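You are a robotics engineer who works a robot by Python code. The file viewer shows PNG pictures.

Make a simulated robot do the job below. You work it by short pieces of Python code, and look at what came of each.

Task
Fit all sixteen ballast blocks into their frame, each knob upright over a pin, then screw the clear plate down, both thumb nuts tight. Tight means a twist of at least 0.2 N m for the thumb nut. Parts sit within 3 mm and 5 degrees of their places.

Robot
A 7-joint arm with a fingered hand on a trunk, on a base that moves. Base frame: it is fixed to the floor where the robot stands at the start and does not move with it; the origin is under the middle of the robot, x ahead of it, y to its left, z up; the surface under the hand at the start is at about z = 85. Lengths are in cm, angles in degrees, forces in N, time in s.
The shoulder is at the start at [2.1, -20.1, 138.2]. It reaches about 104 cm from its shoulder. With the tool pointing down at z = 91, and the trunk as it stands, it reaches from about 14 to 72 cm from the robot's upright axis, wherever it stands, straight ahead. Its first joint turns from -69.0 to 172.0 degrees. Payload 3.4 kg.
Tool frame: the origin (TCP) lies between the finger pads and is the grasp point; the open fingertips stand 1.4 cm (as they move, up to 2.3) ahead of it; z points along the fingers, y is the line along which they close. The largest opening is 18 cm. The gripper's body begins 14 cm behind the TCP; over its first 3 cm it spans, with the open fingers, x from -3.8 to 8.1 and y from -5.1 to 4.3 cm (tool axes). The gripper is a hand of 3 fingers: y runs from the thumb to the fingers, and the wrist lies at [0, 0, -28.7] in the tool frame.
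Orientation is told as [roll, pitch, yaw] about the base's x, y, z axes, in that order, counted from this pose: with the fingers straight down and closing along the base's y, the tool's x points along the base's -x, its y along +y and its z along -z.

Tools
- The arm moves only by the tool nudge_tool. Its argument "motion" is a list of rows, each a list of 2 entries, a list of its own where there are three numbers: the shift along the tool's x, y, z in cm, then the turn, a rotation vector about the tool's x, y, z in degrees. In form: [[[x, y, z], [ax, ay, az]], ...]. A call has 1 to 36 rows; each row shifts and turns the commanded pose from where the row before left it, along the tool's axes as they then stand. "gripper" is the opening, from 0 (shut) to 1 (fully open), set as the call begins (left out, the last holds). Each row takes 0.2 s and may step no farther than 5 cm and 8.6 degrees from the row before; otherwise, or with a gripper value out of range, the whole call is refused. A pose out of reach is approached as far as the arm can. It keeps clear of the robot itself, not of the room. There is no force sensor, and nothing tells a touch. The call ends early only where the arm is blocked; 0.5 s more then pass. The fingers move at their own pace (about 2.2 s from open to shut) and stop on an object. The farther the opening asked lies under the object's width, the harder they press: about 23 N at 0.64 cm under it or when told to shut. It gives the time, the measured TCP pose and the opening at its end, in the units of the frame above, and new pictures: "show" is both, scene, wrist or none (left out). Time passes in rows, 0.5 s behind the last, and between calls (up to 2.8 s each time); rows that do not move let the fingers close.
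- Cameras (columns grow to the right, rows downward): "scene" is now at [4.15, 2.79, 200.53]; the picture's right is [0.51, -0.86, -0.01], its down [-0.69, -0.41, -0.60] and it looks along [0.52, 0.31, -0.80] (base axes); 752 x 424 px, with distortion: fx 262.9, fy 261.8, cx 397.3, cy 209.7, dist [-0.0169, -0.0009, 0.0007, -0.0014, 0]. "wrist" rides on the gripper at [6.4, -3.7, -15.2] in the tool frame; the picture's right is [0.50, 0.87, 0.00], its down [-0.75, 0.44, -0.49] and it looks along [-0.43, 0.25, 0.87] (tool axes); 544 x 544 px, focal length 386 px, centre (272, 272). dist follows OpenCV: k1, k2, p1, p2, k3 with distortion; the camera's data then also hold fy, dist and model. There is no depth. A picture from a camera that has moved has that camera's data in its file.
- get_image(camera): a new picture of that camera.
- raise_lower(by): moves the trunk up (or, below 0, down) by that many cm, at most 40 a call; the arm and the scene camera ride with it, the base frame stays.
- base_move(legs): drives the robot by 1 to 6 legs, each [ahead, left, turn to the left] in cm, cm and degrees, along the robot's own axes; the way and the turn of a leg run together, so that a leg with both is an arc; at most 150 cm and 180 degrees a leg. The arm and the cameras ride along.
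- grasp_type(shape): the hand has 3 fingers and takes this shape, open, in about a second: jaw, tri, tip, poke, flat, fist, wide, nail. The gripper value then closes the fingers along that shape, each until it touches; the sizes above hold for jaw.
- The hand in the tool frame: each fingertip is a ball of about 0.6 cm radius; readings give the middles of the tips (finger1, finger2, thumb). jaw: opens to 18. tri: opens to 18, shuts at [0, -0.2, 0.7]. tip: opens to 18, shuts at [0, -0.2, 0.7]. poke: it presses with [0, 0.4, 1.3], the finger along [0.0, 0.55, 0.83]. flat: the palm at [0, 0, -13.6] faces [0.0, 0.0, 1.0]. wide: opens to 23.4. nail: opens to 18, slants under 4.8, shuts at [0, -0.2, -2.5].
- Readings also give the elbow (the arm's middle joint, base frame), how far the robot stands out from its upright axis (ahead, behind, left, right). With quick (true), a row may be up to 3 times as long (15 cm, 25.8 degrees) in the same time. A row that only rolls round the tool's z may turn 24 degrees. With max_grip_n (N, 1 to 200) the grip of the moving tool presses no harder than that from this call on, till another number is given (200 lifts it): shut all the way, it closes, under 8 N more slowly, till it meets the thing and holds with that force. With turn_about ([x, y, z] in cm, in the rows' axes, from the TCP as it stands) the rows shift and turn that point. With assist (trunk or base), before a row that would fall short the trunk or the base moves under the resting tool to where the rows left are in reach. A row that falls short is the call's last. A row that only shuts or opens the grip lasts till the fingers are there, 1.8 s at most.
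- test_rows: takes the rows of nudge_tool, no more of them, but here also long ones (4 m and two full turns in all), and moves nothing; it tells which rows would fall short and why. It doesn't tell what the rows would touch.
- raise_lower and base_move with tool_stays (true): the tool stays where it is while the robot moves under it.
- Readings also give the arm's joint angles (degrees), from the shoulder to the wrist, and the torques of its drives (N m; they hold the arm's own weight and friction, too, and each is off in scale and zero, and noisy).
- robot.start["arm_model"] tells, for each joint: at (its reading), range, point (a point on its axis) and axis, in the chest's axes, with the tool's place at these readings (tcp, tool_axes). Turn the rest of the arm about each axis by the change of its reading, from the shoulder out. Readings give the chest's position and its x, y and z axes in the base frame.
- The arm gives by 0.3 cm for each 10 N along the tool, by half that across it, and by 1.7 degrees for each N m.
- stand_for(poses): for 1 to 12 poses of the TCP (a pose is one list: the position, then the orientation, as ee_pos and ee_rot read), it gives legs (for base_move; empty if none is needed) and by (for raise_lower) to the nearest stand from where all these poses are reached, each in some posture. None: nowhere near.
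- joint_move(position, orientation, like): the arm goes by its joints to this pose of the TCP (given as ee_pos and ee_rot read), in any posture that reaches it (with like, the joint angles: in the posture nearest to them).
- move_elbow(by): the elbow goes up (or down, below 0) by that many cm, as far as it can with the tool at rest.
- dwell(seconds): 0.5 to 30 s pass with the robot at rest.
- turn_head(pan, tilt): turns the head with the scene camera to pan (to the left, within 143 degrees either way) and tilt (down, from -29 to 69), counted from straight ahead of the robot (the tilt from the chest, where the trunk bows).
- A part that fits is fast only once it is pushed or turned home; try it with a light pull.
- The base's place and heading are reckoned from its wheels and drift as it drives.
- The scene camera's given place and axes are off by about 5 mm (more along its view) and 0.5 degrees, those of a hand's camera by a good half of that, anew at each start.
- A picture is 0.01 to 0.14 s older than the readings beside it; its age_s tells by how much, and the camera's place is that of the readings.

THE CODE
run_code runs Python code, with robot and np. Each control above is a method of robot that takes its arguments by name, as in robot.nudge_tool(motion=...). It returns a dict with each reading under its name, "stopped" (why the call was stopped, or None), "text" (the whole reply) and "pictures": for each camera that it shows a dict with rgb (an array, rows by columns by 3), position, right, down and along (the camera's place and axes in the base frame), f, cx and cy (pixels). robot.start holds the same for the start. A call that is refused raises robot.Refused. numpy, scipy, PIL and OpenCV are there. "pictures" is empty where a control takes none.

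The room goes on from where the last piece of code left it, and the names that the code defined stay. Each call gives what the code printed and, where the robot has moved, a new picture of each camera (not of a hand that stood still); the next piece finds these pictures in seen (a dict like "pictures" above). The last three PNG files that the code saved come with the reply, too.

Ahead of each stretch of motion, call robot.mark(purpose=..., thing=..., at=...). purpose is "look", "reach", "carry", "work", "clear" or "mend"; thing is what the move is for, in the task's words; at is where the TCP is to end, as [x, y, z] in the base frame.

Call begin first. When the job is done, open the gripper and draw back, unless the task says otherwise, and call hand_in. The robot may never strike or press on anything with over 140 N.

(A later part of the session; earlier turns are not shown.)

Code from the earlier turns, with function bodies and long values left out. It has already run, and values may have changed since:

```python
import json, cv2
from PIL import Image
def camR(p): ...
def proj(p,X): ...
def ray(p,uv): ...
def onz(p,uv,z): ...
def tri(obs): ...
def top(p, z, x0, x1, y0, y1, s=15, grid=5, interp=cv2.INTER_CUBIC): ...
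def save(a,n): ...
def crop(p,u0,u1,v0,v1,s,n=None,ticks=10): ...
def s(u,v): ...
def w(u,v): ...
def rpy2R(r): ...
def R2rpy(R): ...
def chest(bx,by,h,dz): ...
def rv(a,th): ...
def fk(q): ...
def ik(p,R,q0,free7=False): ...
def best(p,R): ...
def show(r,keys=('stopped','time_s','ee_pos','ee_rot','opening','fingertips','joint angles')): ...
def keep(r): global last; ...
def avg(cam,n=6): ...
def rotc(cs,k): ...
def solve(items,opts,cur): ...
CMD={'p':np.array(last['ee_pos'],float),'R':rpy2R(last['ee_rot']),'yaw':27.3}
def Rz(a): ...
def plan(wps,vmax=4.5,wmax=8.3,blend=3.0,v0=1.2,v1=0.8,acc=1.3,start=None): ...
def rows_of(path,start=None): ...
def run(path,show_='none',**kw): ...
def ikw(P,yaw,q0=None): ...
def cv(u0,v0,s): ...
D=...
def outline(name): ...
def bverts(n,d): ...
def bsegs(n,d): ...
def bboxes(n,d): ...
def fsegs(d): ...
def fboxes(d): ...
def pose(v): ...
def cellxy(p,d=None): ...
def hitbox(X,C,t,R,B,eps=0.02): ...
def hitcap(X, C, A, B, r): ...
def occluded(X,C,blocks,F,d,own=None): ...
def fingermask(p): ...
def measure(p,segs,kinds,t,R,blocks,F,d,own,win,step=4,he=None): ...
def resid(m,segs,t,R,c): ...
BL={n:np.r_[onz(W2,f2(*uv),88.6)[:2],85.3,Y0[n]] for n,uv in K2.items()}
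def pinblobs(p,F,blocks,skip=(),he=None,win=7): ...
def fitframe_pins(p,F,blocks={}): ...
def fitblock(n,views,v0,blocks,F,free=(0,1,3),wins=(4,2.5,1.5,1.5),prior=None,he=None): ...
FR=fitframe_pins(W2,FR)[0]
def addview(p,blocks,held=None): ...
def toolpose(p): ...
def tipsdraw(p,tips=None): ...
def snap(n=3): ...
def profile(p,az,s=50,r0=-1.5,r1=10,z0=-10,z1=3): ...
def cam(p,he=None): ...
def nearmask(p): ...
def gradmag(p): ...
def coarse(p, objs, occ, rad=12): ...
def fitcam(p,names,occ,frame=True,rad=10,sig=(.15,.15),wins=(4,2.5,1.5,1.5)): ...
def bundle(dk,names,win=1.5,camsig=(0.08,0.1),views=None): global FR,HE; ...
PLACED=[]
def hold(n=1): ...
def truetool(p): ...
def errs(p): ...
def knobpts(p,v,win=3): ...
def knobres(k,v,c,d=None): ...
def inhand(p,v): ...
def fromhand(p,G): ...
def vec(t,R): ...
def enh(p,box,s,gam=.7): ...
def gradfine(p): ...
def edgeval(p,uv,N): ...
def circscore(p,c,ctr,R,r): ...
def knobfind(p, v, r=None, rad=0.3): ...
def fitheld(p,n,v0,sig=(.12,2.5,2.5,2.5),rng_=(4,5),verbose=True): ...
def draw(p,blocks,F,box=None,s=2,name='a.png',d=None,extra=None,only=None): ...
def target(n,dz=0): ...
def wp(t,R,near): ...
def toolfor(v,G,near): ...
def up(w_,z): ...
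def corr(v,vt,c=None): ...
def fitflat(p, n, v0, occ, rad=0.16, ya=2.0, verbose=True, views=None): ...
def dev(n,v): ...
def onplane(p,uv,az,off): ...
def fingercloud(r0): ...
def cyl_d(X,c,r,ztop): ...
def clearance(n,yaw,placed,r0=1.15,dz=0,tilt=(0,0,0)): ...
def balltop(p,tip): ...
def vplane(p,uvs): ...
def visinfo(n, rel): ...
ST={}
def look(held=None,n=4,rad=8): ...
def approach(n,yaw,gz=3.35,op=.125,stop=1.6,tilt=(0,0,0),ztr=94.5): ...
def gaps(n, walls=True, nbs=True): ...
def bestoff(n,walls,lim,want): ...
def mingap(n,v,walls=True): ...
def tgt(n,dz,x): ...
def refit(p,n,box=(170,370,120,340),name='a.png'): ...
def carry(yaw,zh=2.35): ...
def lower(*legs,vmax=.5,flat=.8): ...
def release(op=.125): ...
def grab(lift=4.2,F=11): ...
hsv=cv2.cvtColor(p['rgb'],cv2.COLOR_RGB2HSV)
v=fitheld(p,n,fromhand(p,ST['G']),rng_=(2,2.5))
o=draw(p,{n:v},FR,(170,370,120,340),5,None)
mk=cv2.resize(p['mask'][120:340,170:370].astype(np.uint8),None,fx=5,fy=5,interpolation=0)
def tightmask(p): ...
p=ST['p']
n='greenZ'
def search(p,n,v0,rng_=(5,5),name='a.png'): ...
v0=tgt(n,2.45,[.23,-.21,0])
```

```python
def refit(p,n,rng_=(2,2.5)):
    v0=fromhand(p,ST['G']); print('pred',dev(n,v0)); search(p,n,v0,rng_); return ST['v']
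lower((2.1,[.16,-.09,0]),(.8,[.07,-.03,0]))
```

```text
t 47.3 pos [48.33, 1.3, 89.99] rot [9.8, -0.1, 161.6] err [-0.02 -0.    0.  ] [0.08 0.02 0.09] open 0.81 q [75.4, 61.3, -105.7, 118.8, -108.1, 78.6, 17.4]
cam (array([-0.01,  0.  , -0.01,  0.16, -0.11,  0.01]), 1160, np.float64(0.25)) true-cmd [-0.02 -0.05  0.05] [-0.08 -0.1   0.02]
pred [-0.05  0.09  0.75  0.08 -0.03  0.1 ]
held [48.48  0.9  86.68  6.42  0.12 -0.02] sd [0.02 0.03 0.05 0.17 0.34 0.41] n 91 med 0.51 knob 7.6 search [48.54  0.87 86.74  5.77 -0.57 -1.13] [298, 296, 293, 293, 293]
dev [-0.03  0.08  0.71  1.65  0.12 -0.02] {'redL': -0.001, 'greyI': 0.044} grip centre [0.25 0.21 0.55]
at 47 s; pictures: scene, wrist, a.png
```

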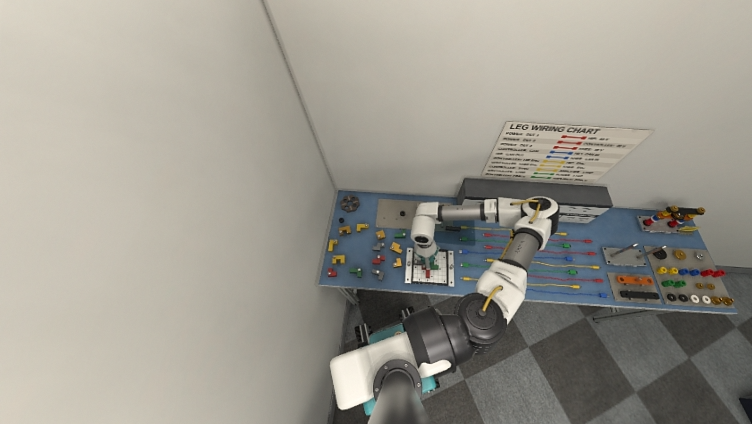

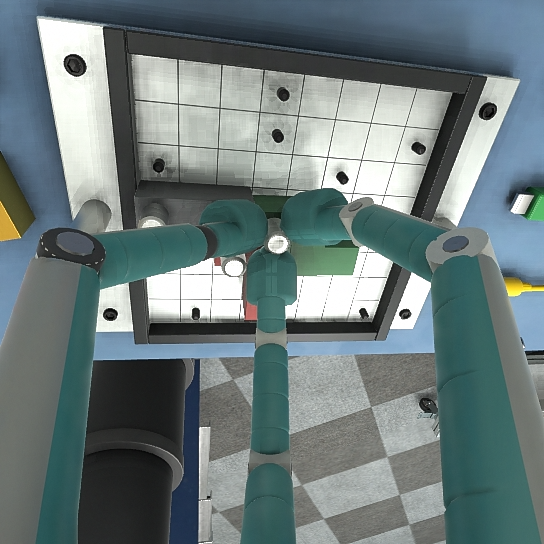

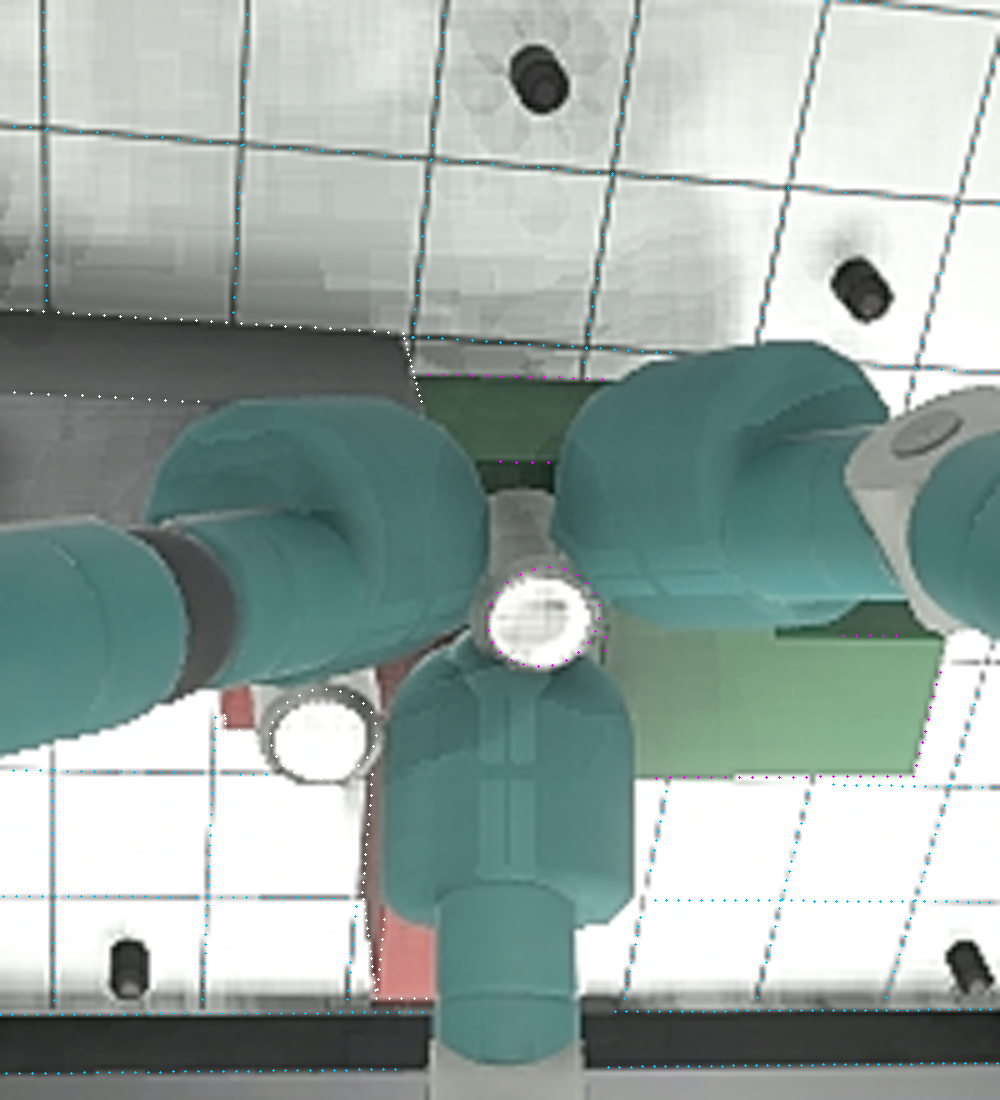

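```python
def lower(*legs,vmax=.5,flat=.8,al=.8,rng_=(2,2.5)):
    n=ST['n']; v=ST['v'].copy(); t,R=truetool(ST['p']); e=(t-CMD['p'])*(1-al)
    if np.hypot(*v[4:])<flat: v[4:]=0
    W=[corr(v,tgt(n,dz,x)) for dz,x in legs]; W=[(w_[0]+e*(.6 if i<len(W)-1 else 1),)+w_[1:] for i,w_ in enumerate(W)]
    run(plan(W,vmax=vmax,wmax=3,v0=.3,v1=.25,acc=.2,blend=.1))
    p=look(n); ST['p']=p; refit(p,n,rng_)
lower((.5,[.04,0,0]),(0.03,[.04,0,0]))
```

```text
t 48.3 pos [48.32, 1.28, 89.29] rot [9.9, -0.3, 160.0] err [-0.11  0.06 -0.03] [0.06 0.24 0.14] open 0.78 q [74.5, 61.3, -105.7, 117.9, -108.3, 77.7, 18.4]
cam (array([ 0.07, -0.06, -0.03,  0.13, -0.07,  0.11]), 1203, np.float64(0.28)) true-cmd [-0.06  0.    0.02] [ 0.03 -0.02  0.04]
pred [-0.01  0.05  0.01  0.02  0.23  0.06]
held [48.44  0.84 85.93  3.78 -0.29  1.08] sd [0.02 0.03 0.05 0.17 0.36 0.33] n 92 med 0.27 knob 7.8 search [48.5   0.86 86.01  3.   -0.14  0.01] [300, 299, 297, 292, 289]
dev [-0.07  0.03 -0.04 -0.99 -0.29  1.08] {'redL': -0.055, 'greyI': 0.099} grip centre [0.24 0.2  0.6 ]
at 48 s; pictures: scene, wrist, a.png
```

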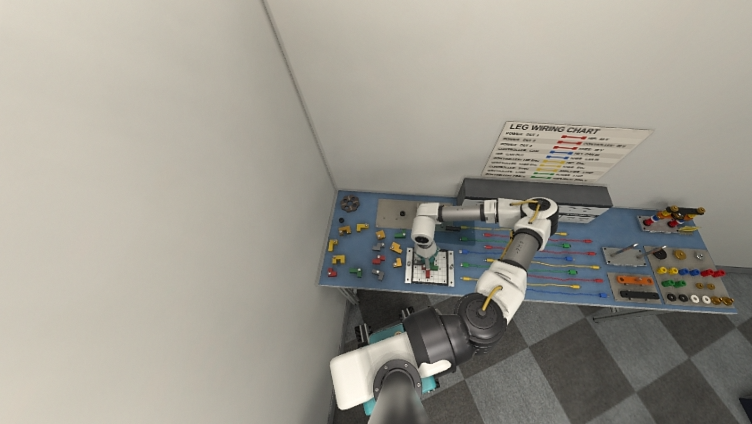

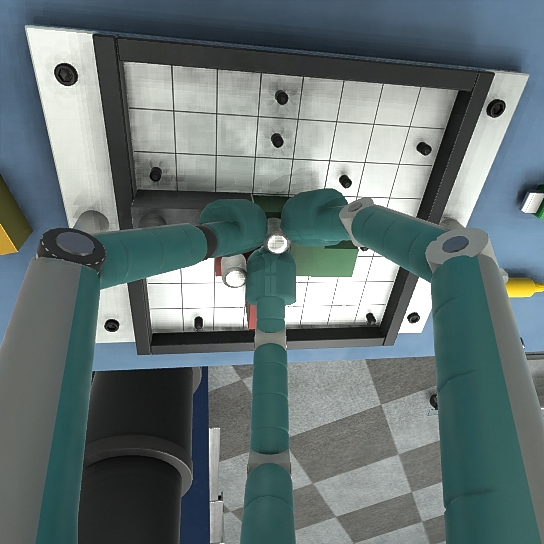

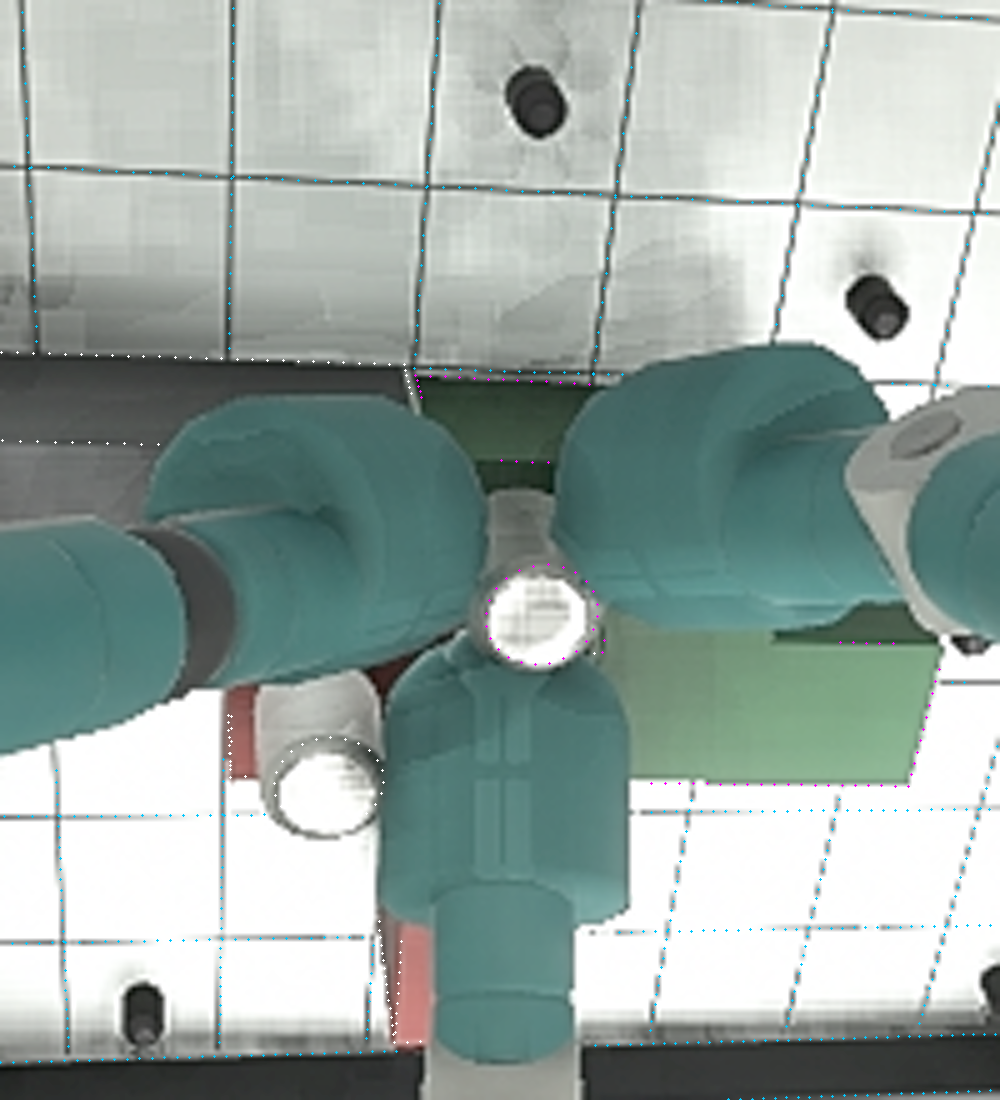

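```python
def flatnow():
    n=ST['n']; v=ST['v'][:4].copy(); v[2]=FR[2]; v,k=fitflat(ST['p'],n,v,{m:BL[m] for m in PLACED},rad=.12,ya=1.5); print('flat',dev(n,v),k,mingap(n,v)); return v
v=flatnow(); ST['v']=np.r_[v,0,0]
if abs(dev('greenZ',v)[3])>.5 or abs(dev('greenZ',v)[0]-.03)>.05: lower((0.02,[.03,0,0]),al=1); flatnow()
```

```text
flat [-0.04  0.04  0.   -0.59] 67 {'redL': -0.014, 'greyI': 0.101}
t 49.1 pos [48.54, 1.17, 89.33] rot [9.8, -0.2, 160.4] err [ 0.05 -0.02 -0.01] [ 0.12  0.11 -0.05] open 0.73 q [74.6, 61.5, -105.7, 118.0, -108.3, 77.6, 17.7]
cam (array([ 0.01,  0.05, -0.02,  0.08,  0.02,  0.11]), 1192, np.float64(0.27)) true-cmd [-0.08 -0.02  0.03] [0.18 0.07 0.01]
pred [-0.03 -0.02 -0.01 -0.43 -0.15  1.16]
held [48.45  0.72 85.92  4.82 -1.62  1.42] sd [0.02 0.02 0.04 0.24 0.48 0.32] n 96 med 0.3 knob 7.7 search [48.52  0.74 85.98  3.89 -1.1  -0.2 ] [315, 315, 312, 312, 310]
dev [-0.07 -0.09 -0.06  0.05 -1.62  1.42] {'redL': -0.041, 'greyI': 0.24} grip centre [0.22 0.2  0.65]
flat [-0.03 -0.07  0.   -0.31] 71 {'redL': -0.007, 'greyI': 0.217}
at 49 s; pictures: scene, wrist, a.png
```

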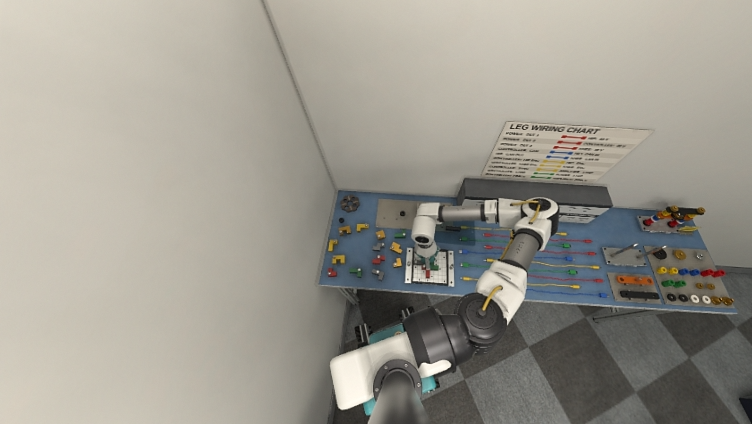

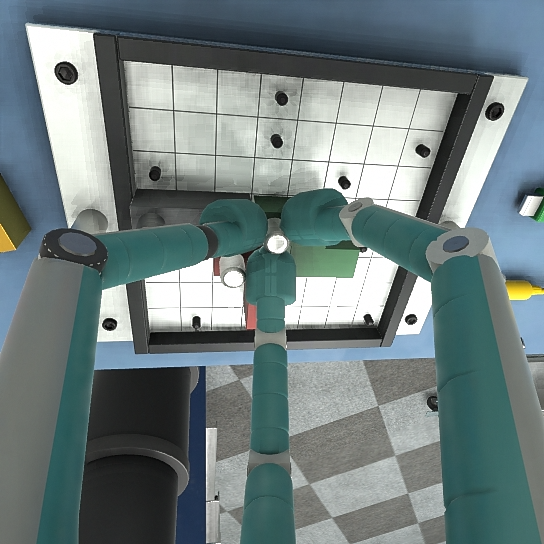

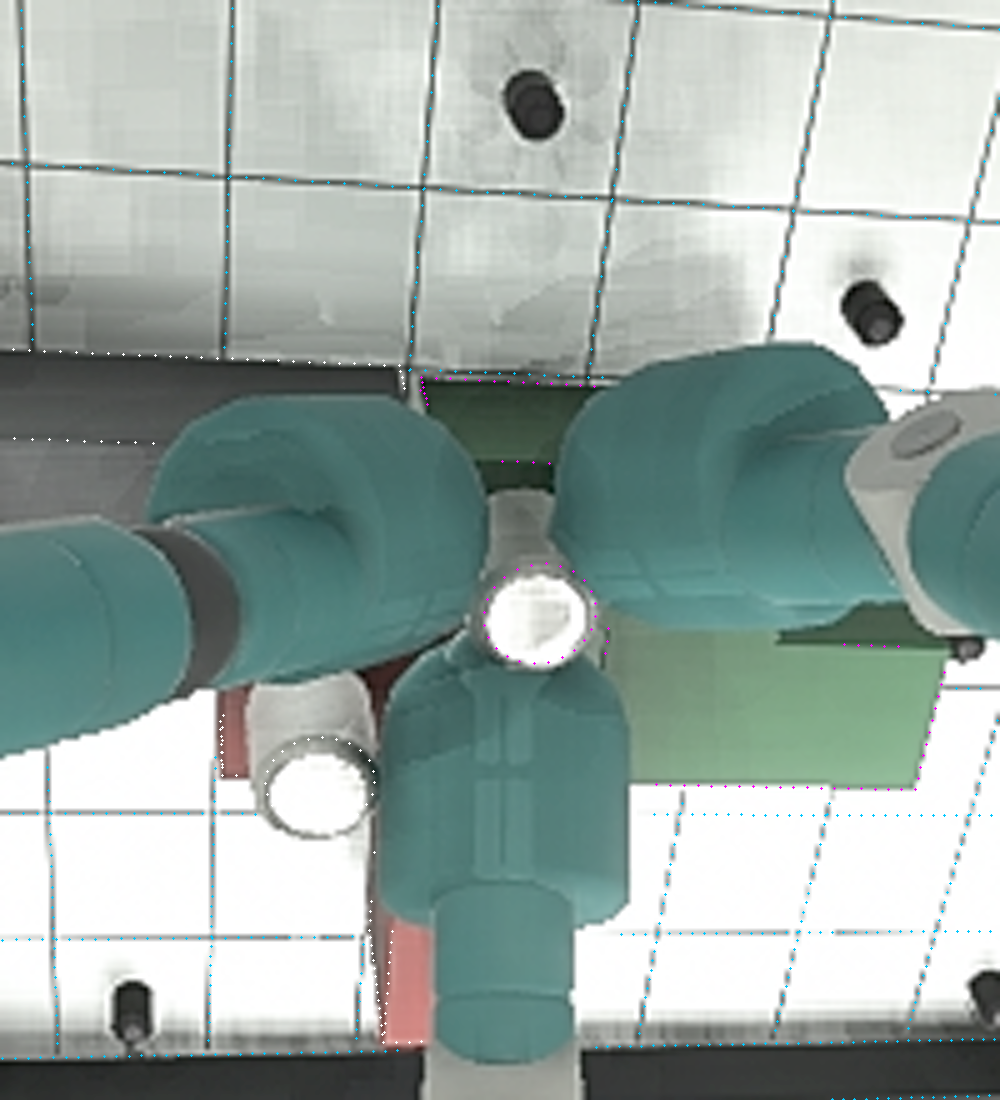

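```python
ST['v']=np.r_[flatnow(),0,0]; release()
save(np.array(Image.open('b.png')),'c.png')
approach('greyS',283)
```

```text
flat [-0.03 -0.07  0.   -0.31] 71 {'redL': -0.007, 'greyI': 0.217}
t 50.8 pos [48.39, 1.27, 89.59] rot [9.8, -0.2, 160.4] err [-0.1   0.08  0.25] [ 0.12  0.11 -0.05] open 2.45 q [74.7, 61.5, -105.6, 118.0, -108.2, 77.8, 17.6]
cam (array([ 0.04,  0.04, -0.05,  0.05, -0.02,  0.14]), 1198, np.float64(0.27)) true-cmd [-0.08 -0.02  0.2 ] [ 0.14  0.   -0.02]
placed [ 0.04 -0.02  0.    0.31] 136 {'redL': 0.07, 'greyI': 0.168}
t 55.5 pos [53.87, 22.13, 89.97] rot [0.1, 0.1, -77.0] err [-0.06 -0.04 -0.16] [ 0.12 -0.07 -0.  ] open 2.18 q [80.5, 36.9, -105.7, 98.5, -101.7, 70.2, -100.9]
cam (array([ 0.06, -0.01, -0.06, -0.06,  0.1 ,  0.03]), 543, np.float64(0.25)) true-cmd [ 0.05  0.13 -0.07] [ 0.2  -0.09  0.11]
block moved by [-0.01 -0.01  0.   -0.4 ] 214
to go [-0.06 -0.14 -1.53]
at 55 s; pictures: scene, wrist, b.png, c.png, a.png
```

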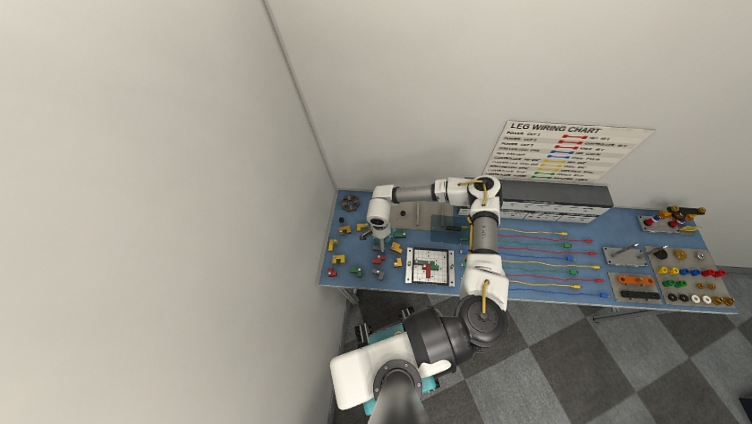

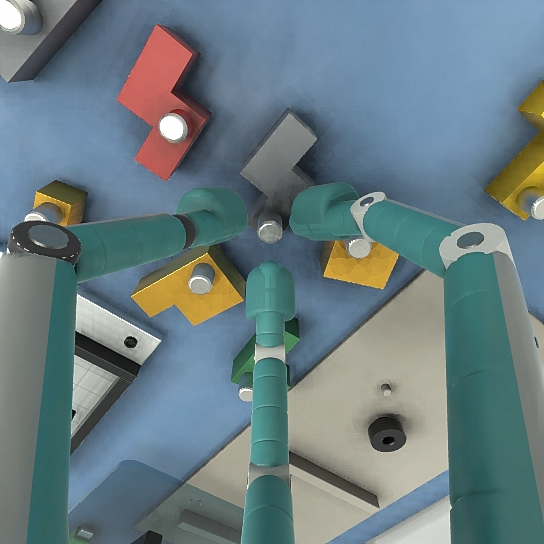

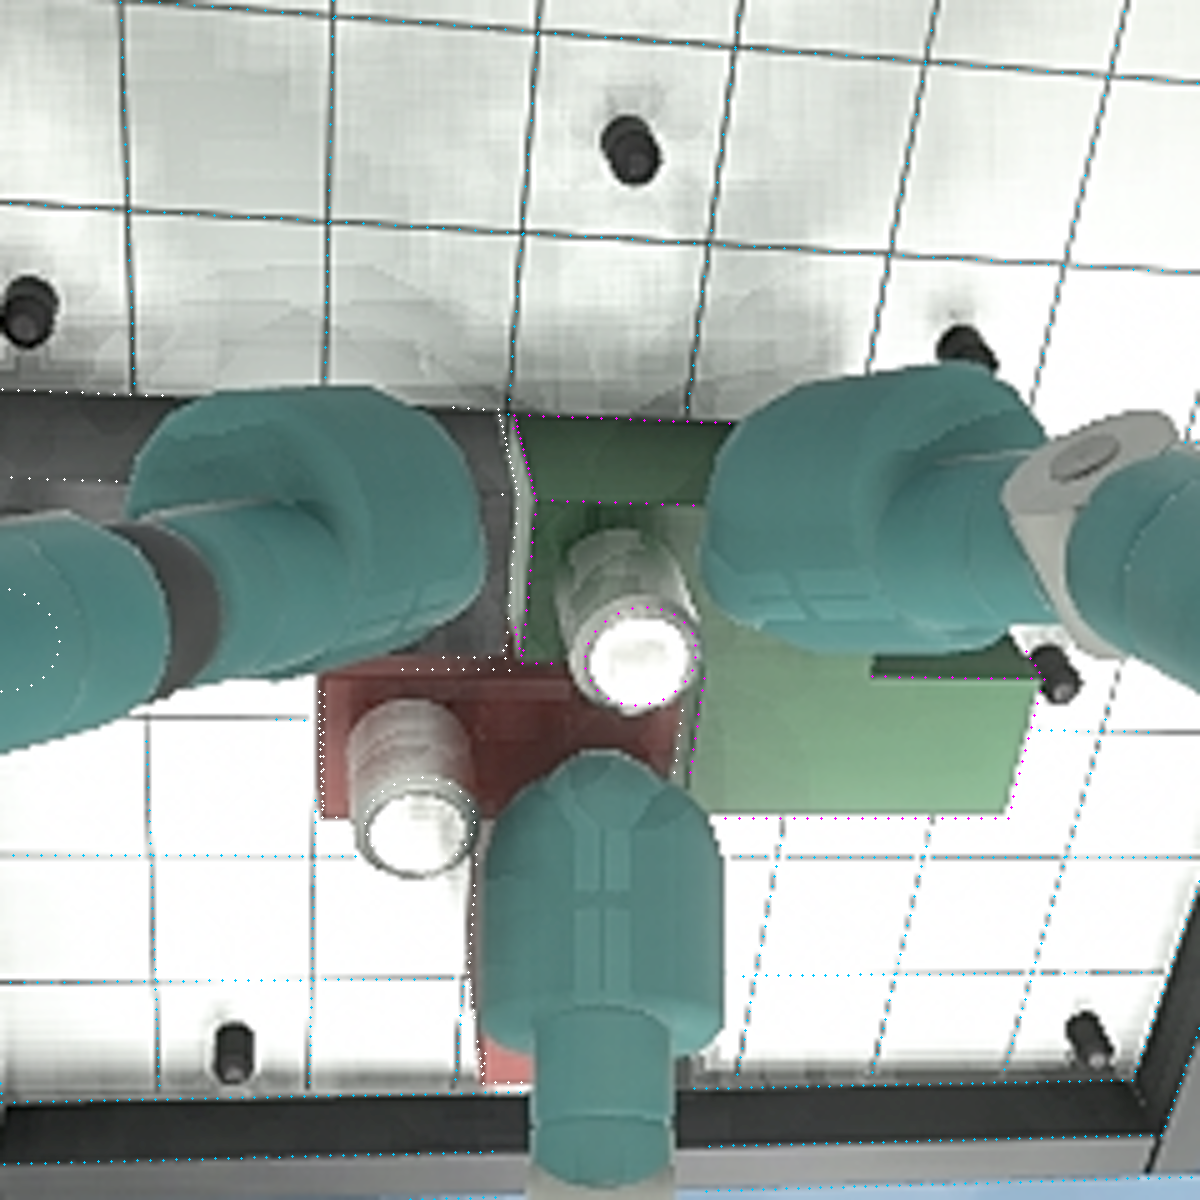

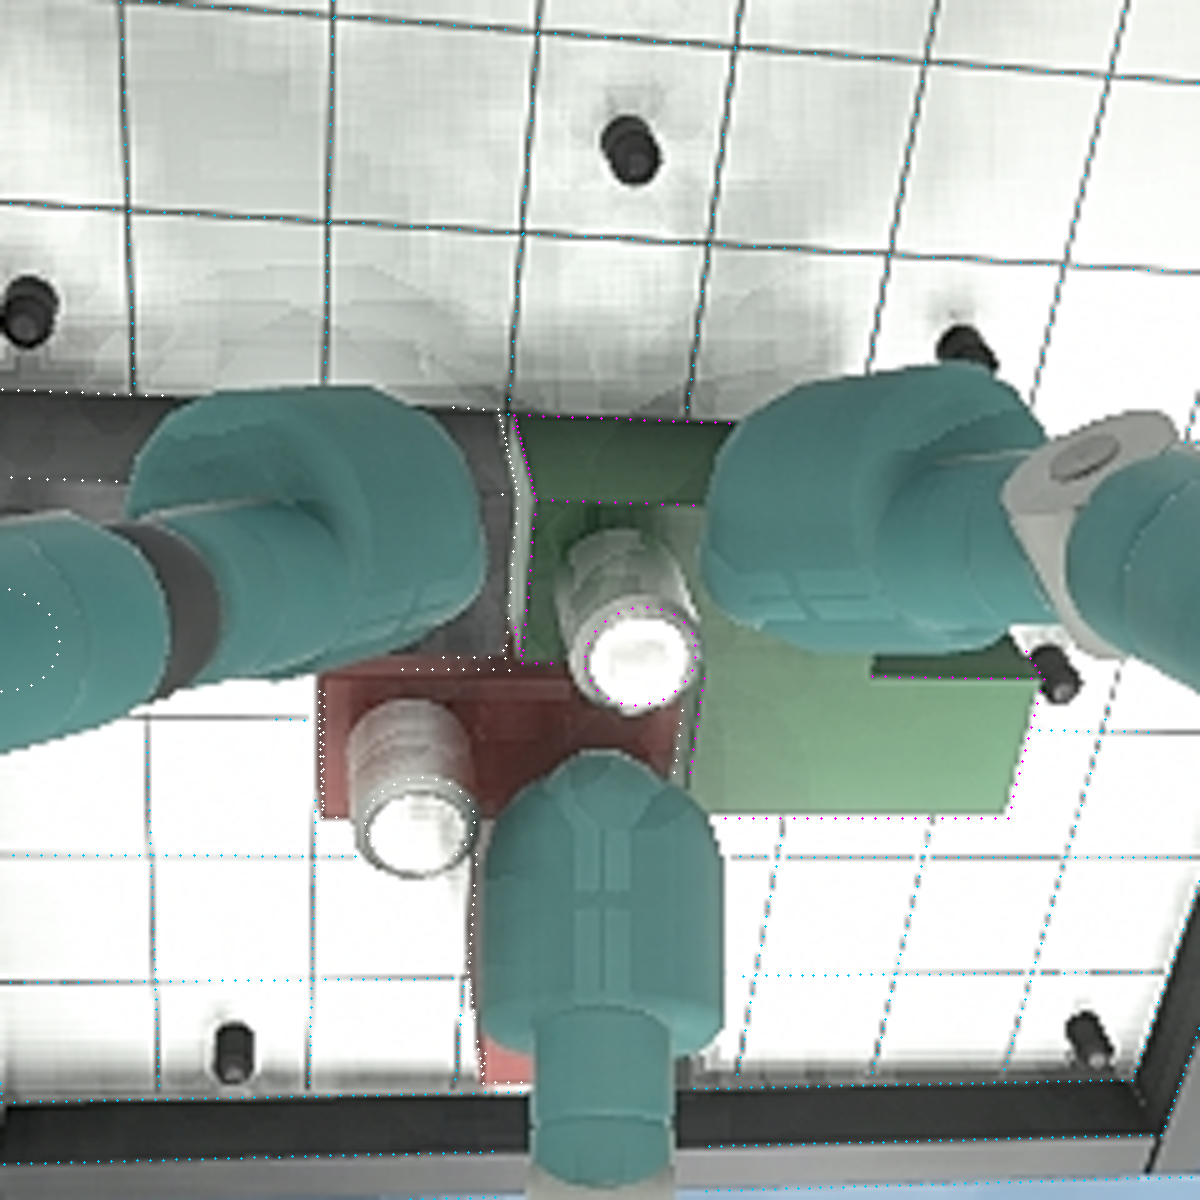

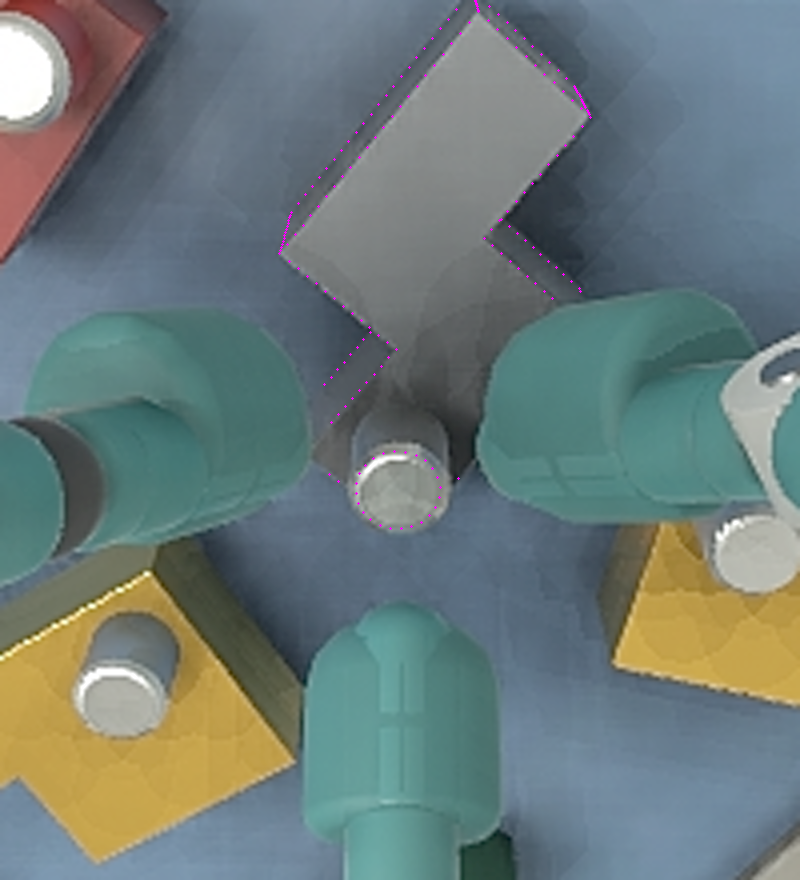

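```python
ST['d'][:2]*=.6
grab(F=19)
```

```text
t 56.5 pos [53.83, 22.04, 88.57] rot [0.1, 0.1, -77.0] err [-0.07 -0.05 -0.03] [ 0.12 -0.07 -0.  ] open 2.18 q [79.3, 36.6, -106.1, 97.6, -102.7, 69.2, -101.0]
t 57.7 pos [53.81, 22.05, 88.53] rot [0.1, 0.1, -77.0] err [-0.09 -0.04 -0.07] [ 0.12 -0.07 -0.  ] open 0.75 q [79.3, 36.5, -106.1, 97.5, -102.7, 69.1, -101.0]
[[0.9, 0.58, 0.63], [-0.78, 0.51, 0.69], [0.02, -0.74, 0.61]]
t 59.0 pos [53.91, 22.18, 92.76] rot [0.1, 0.0, -77.0] err [ 0.01  0.09 -0.04] [ 0.02 -0.1   0.  ] open 0.75 q [82.6, 37.8, -104.4, 100.7, -100.1, 72.7, -100.5]
[[0.9, 0.58, 0.63], [-0.78, 0.51, 0.69], [0.02, -0.74, 0.61]]
cam (array([ 0.09,  0.1 , -0.02,  0.  , -0.02,  0.01]), 470, np.float64(0.2)) true-cmd [ 0.06  0.14 -0.  ] [ 0.19 -0.09  0.04]
held [54.13 22.22 89.33  3.81 -1.89  0.09] sd [0.01 0.01 0.03 0.15 0.27 0.24] n 200 med 0.18 knob 5.8 search [54.11 22.25 89.32  3.87 -1.    0.44] [412, 412, 412, 409, 409]
grip centre [0.05 0.19 0.62]
at 59 s; pictures: scene, wrist, b.png
```

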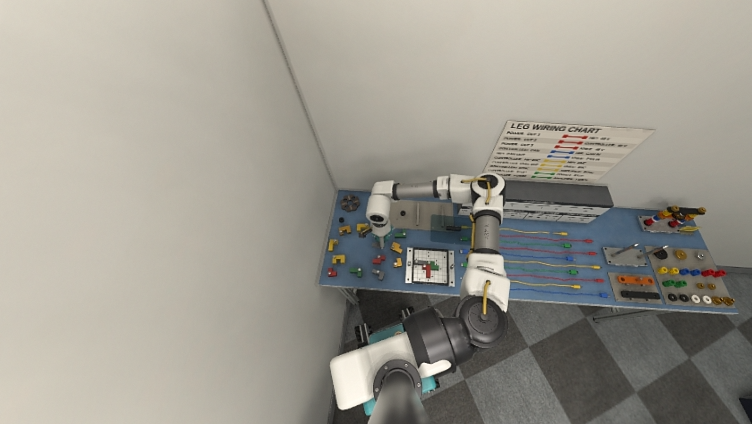

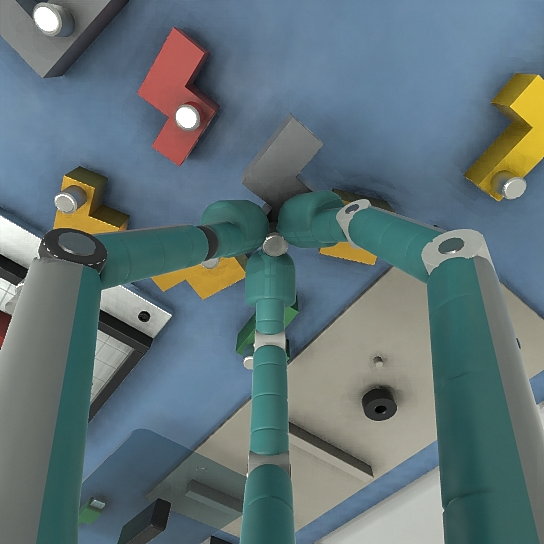

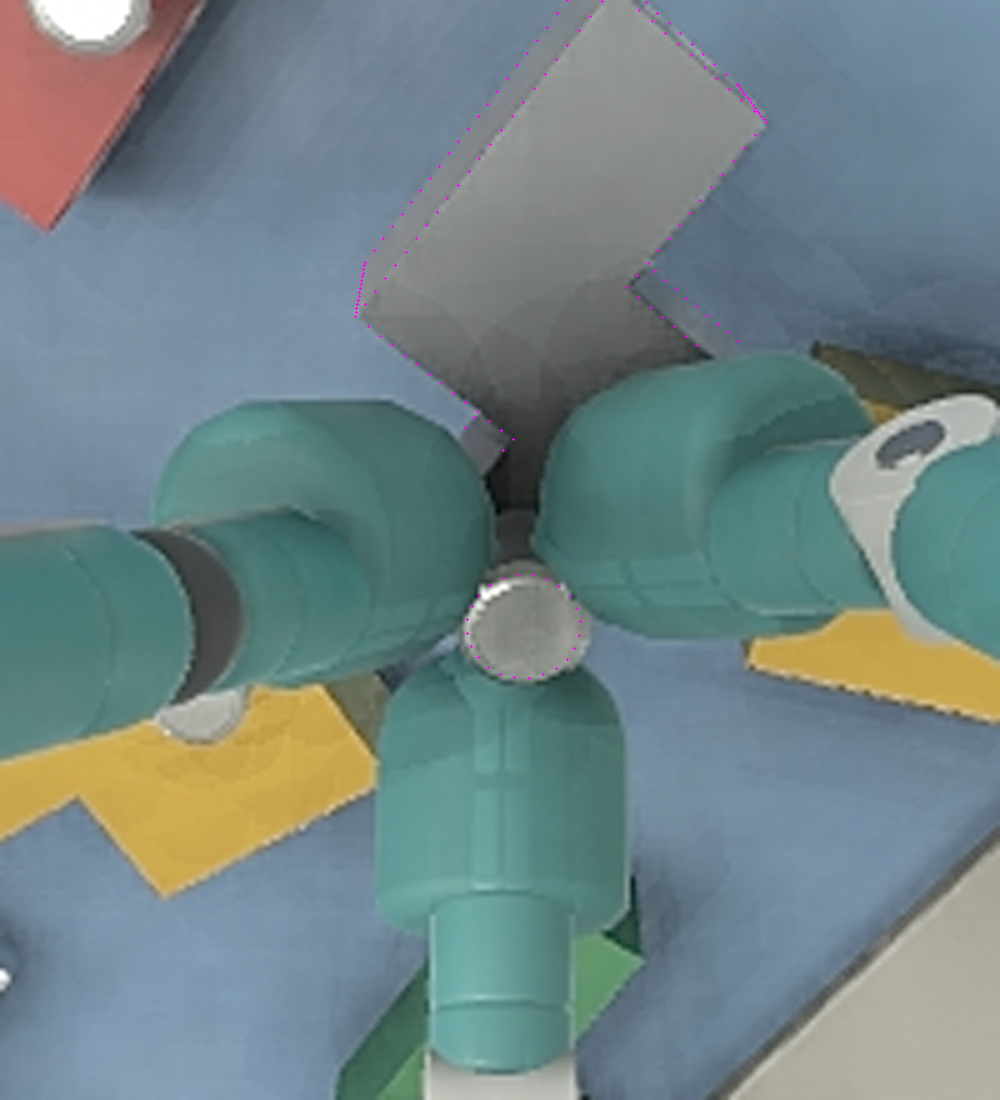

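```python
GC=np.array([.06,.16,0])
def carry(yaw,zh=2.35):
    n=ST['n']; x,g=bestoff(n,False,.12,.18); x2,g2=bestoff(n,True,.05,.1); ST.update(x=x,x2=x2); print('entry',x,round(g,3),'final',x2,round(g2,3))
    h=toolfor(tgt(n,zh,x),ST['G'],yaw); c=wp(CMD['p'],CMD['R'],CMD['yaw']); d_=h[0]-c[0]; zt=95.9
    print('hand',h,'finger room',round(clearance(n,h[1],PLACED,1.12,ST['gz']-3.3,h[2]),2))
    a=(np.r_[c[0][:2]+d_[:2]/np.linalg.norm(d_[:2])*1.0,zt],c[1]+np.clip(h[1]-c[1],-4,4),c[2])
    run(plan([a,up(h,zt),h],blend=2,v1=.35,acc=.9))
    p=look(n); ST['p']=p; refit(p,n,(4,3.75))
carry(105)
```

```text
entry [ 0.12 -0.11  0.1 ] 0.157 final [ 0.05 -0.01  0.25] 0.085
hand (array([49.12, -2.77, 91.79]), np.float64(104.10275047665077), array([-2.08,  0.14,  0.  ])) finger room 0.69
t 64.8 pos [49.26, -2.84, 91.77] rot [0.6, 1.9, 104.3] err [ 0.14 -0.07 -0.02] [ 0.1  -0.02  0.19] open 0.74 q [72.4, 76.3, -101.0, 125.8, -111.3, 72.4, 67.0]
cam (array([-0.01, -0.1 , -0.14, -0.05,  0.  , -0.04]), 925, np.float64(0.2)) true-cmd [ 0.05 -0.01 -0.02] [-0.09 -0.05  0.05]
pred [ 0.17 -0.12  2.33  0.15 -0.09 -0.05]
held [  49.11   -3.06   88.33 -174.64   -3.2    -2.51] sd [0.01 0.01 0.03 0.12 0.26 0.15] n 194 med 0.19 knob 6.5 search [  49.06   -3.04   88.27 -174.19   -2.32   -1.97] [623, 623, 592, 587, 583]
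dev [ 0.27 -0.3   2.36  0.59 -3.2  -2.51] {'greenZ': 0.31, 'wall': -0.195} grip centre [0.06 0.21 0.6 ]
at 65 s; pictures: scene, wrist, a.png
```

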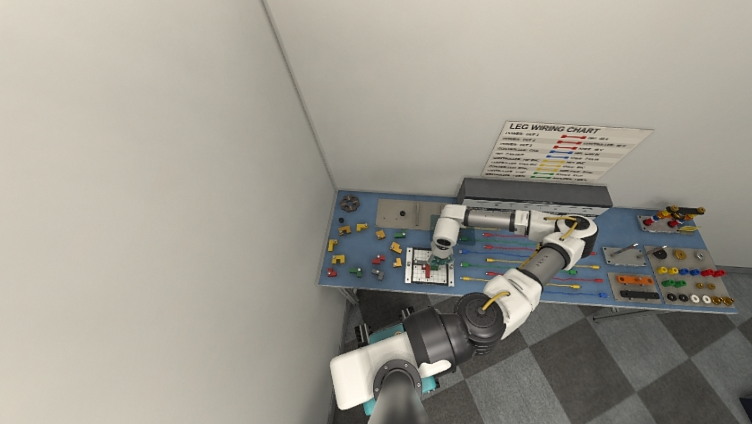

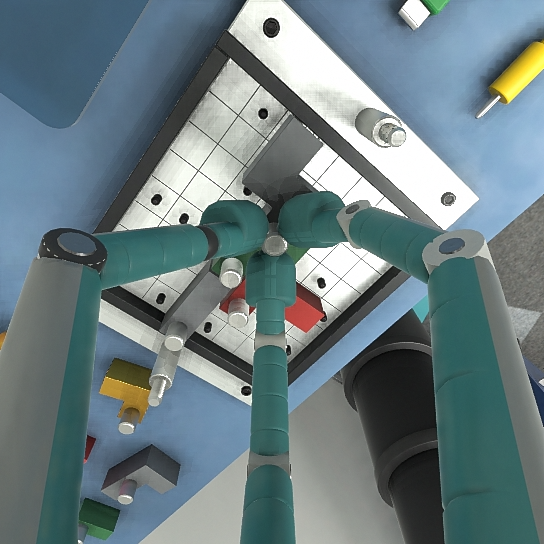

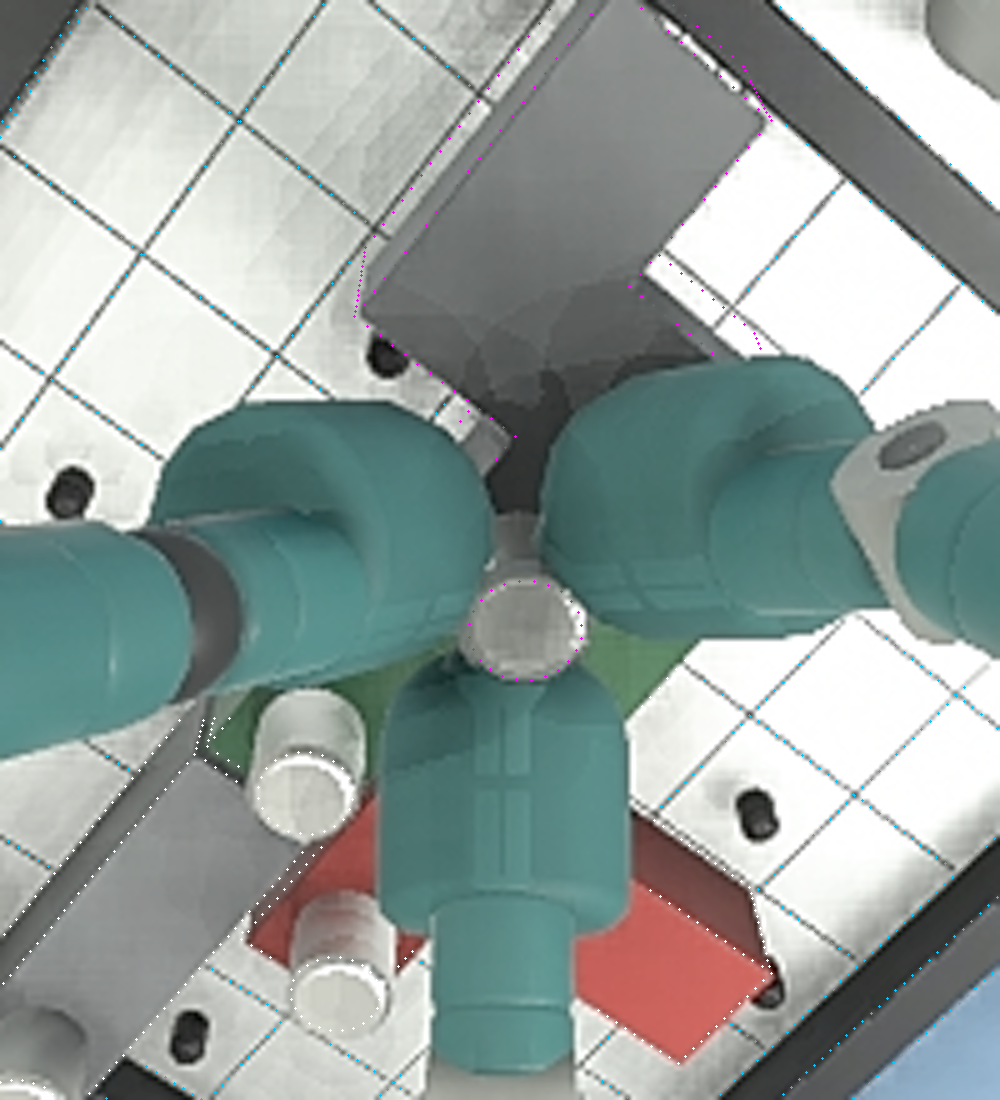

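```python
def clean(p,n,v0):
    q={k:p[k] for k in p if k not in('fl','gf','gm','mask')}
    q['rgb']=cv2.morphologyEx(p['rgb'],cv2.MORPH_CLOSE,cv2.getStructuringElement(cv2.MORPH_ELLIPSE,(5,5)))
    # keep the original away from the bright floor
    br=cv2.dilate((p['rgb'].min(-1)>140).astype(np.uint8),np.ones((5,5),np.uint8))>0; ch=(q['rgb'].min(-1)>135)&br
    out=p['rgb'].copy(); out[ch]=q['rgb'][ch]
    c=cam(p); t,R=pose(v0); ku=proj(c,t+R@[0,0,D['h']+D['kh']]); vv,uu=np.mgrid[:544,:544]; kn=np.hypot(uu-ku[0],vv-ku[1])<18; out[kn]=p['rgb'][kn]; q['rgb']=out
    m=np.zeros((544,544),np.uint8); occ=dict({a:BL[a] for a in PLACED},**{n:v0}); S,K=fsegs(D)
    for nm,S,v in [('frame',S[K==0],FR)]+[(a,bsegs(a,D),BL[a]) for a in PLACED]:
        t,R=pose(v); X=np.concatenate([a+(b-a)*np.linspace(0,1,int(np.linalg.norm(b-a)/.04)+2)[:,None] for a,b in S])@R.T+t
        uv=proj(c,X); ok=(np.abs(uv-272)<200).all(1); X,uv=X[ok],uv[ok]
        if len(X):
            uv=uv[~occluded(X,c['position'],occ,FR,D,nm)].round().astype(int); m[uv[:,1],uv[:,0]]=1
    q['mask']=p['mask']|(cv2.dilate(m,cv2.getStructuringElement(cv2.MORPH_CROSS,(3,3)))>0); return q
def search(p,n,v0,rng_=(5,5),name='a.png',sig=(.06,3,2,2)):
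    q=clean(p,n,v0); v=fitheld(q,n,v0,sig=sig,rng_=rng_); ST['v']=v; ST['G']=G=inhand(p,v); print('dev',dev(n,v),mingap(n,v),'grip centre',G[0]+G[1]@[0,0,ST['gz']-.5])
    draw(p,dict({m:BL[m] for m in PLACED},**{n:v}),FR,(160,380,100,340),5,name,only=n)
search(ST['p'],'greyS',np.r_[tgt('greyS',2.33,[.17,-.12,.15]),0,0],(4,3.75))
```

```text
held [ 48.99  -2.86  88.44 184.04   0.99   1.27] sd [0.01 0.01 0.03 0.12 0.24 0.16] n 219 med 0.32 knob 6.5 search [ 49.    -2.89  88.24 184.56   0.04  -1.16] [599, 593, 574, 570, 567]
dev [ 0.17 -0.09  2.46 -0.73  0.99  1.27] {'greenZ': 0.143, 'wall': -0.024} grip centre [0.08 0.14 0.48]
at 65 s; pictures: a.png
```

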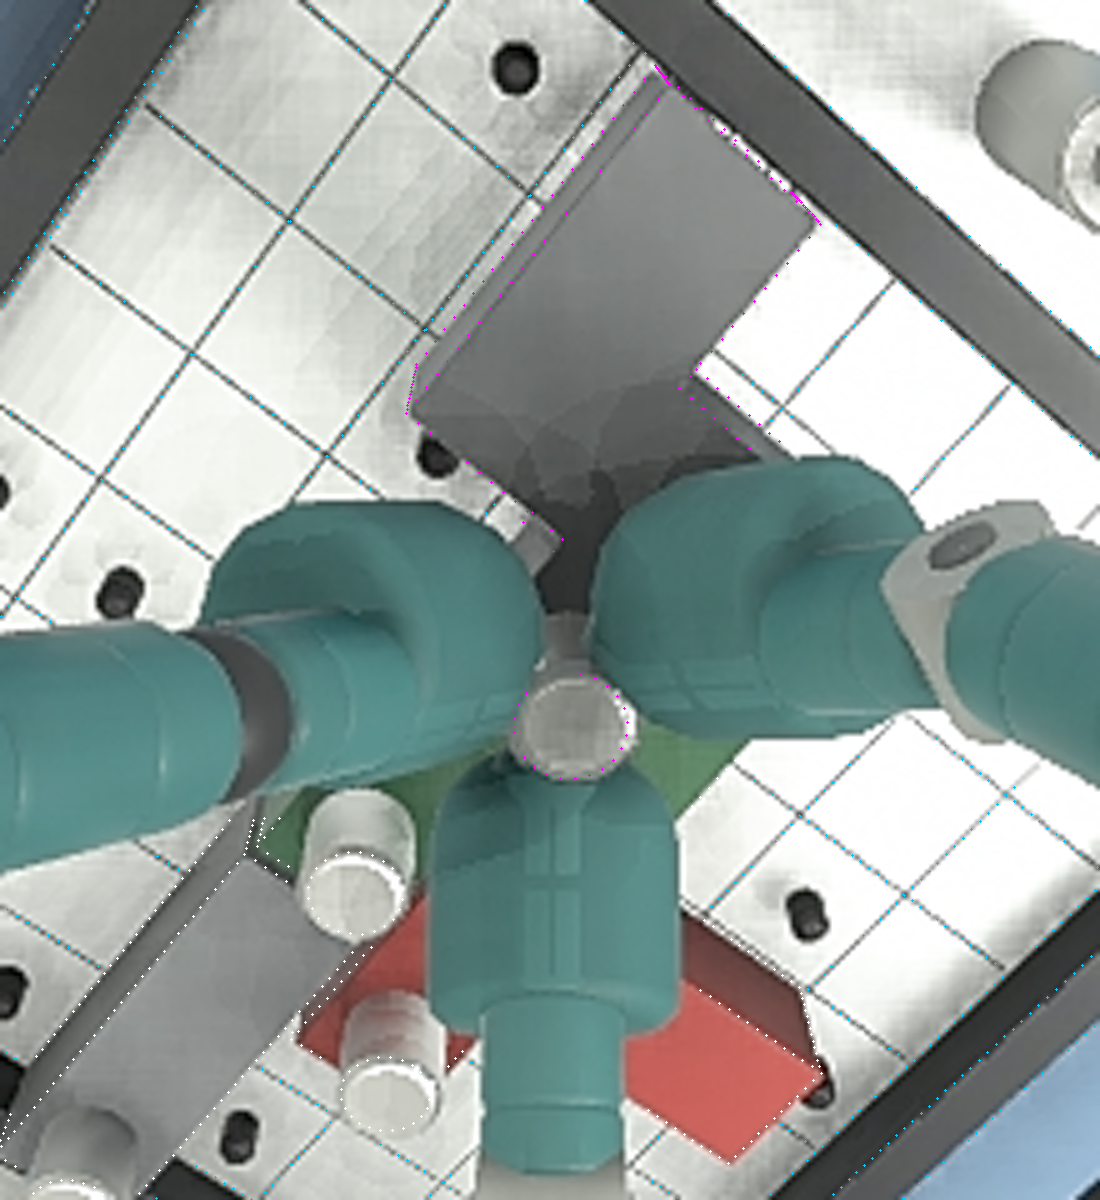

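```python
def blendv(v0,v,k=.5):
    d_=v-v0; d_[3]=(d_[3]+180)%360-180
    if np.abs(d_[3:]).max()>2.2: k=.9
    return v0+k*d_
def refit(p,n,rng_=(2,2.5)):
    v0=fromhand(p,ST['G']); print('pred',dev(n,v0)); search(p,n,v0,rng_); v=blendv(v0,ST['v']); ST['v']=v; ST['G']=inhand(p,v); print('use',dev(n,v),mingap(n,v)); return v
ST['v']=blendv(np.r_[tgt('greyS',2.33,[.17,-.12,.15]),-.09,-.05],ST['v']); ST['G']=inhand(ST['p'],ST['v'])
lower((1.8,[.11,-.08,0]),(1.3,[.07,0,0]),al=.6,flat=1)
```

```text
t 66.0 pos [48.95, -2.67, 90.47] rot [0.6, 1.9, 104.3] err [-0.08  0.01 -0.21] [ 0.1  -0.02 -0.1 ] open 0.72 q [71.2, 75.5, -101.4, 125.0, -112.5, 71.3, 67.5]
cam (array([ 0.01, -0.02, -0.1 ,  0.1 ,  0.01, -0.02]), 947, np.float64(0.22)) true-cmd [ 0.01 -0.04 -0.06] [-0.11 -0.03 -0.22]
pred [ 0.04 -0.03  1.26 -0.27  0.44  0.64]
held [  49.06   -2.83   87.18 -176.55   -0.04   -3.39] sd [0.01 0.01 0.03 0.14 0.22 0.17] n 198 med 0.31 knob 6.3 search [  49.03   -2.83   87.15 -176.29   -0.14   -2.89] [533, 515, 495, 488, 486]
dev [ 0.24 -0.06  1.2  -1.33 -0.04 -3.4 ] {'greenZ': 0.112, 'wall': -0.028} grip centre [0.05 0.17 0.61]
use [ 0.22 -0.06  1.21 -1.22  0.01 -2.99] {'greenZ': 0.11, 'wall': -0.02}
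at 66 s; pictures: scene, wrist, a.png
```

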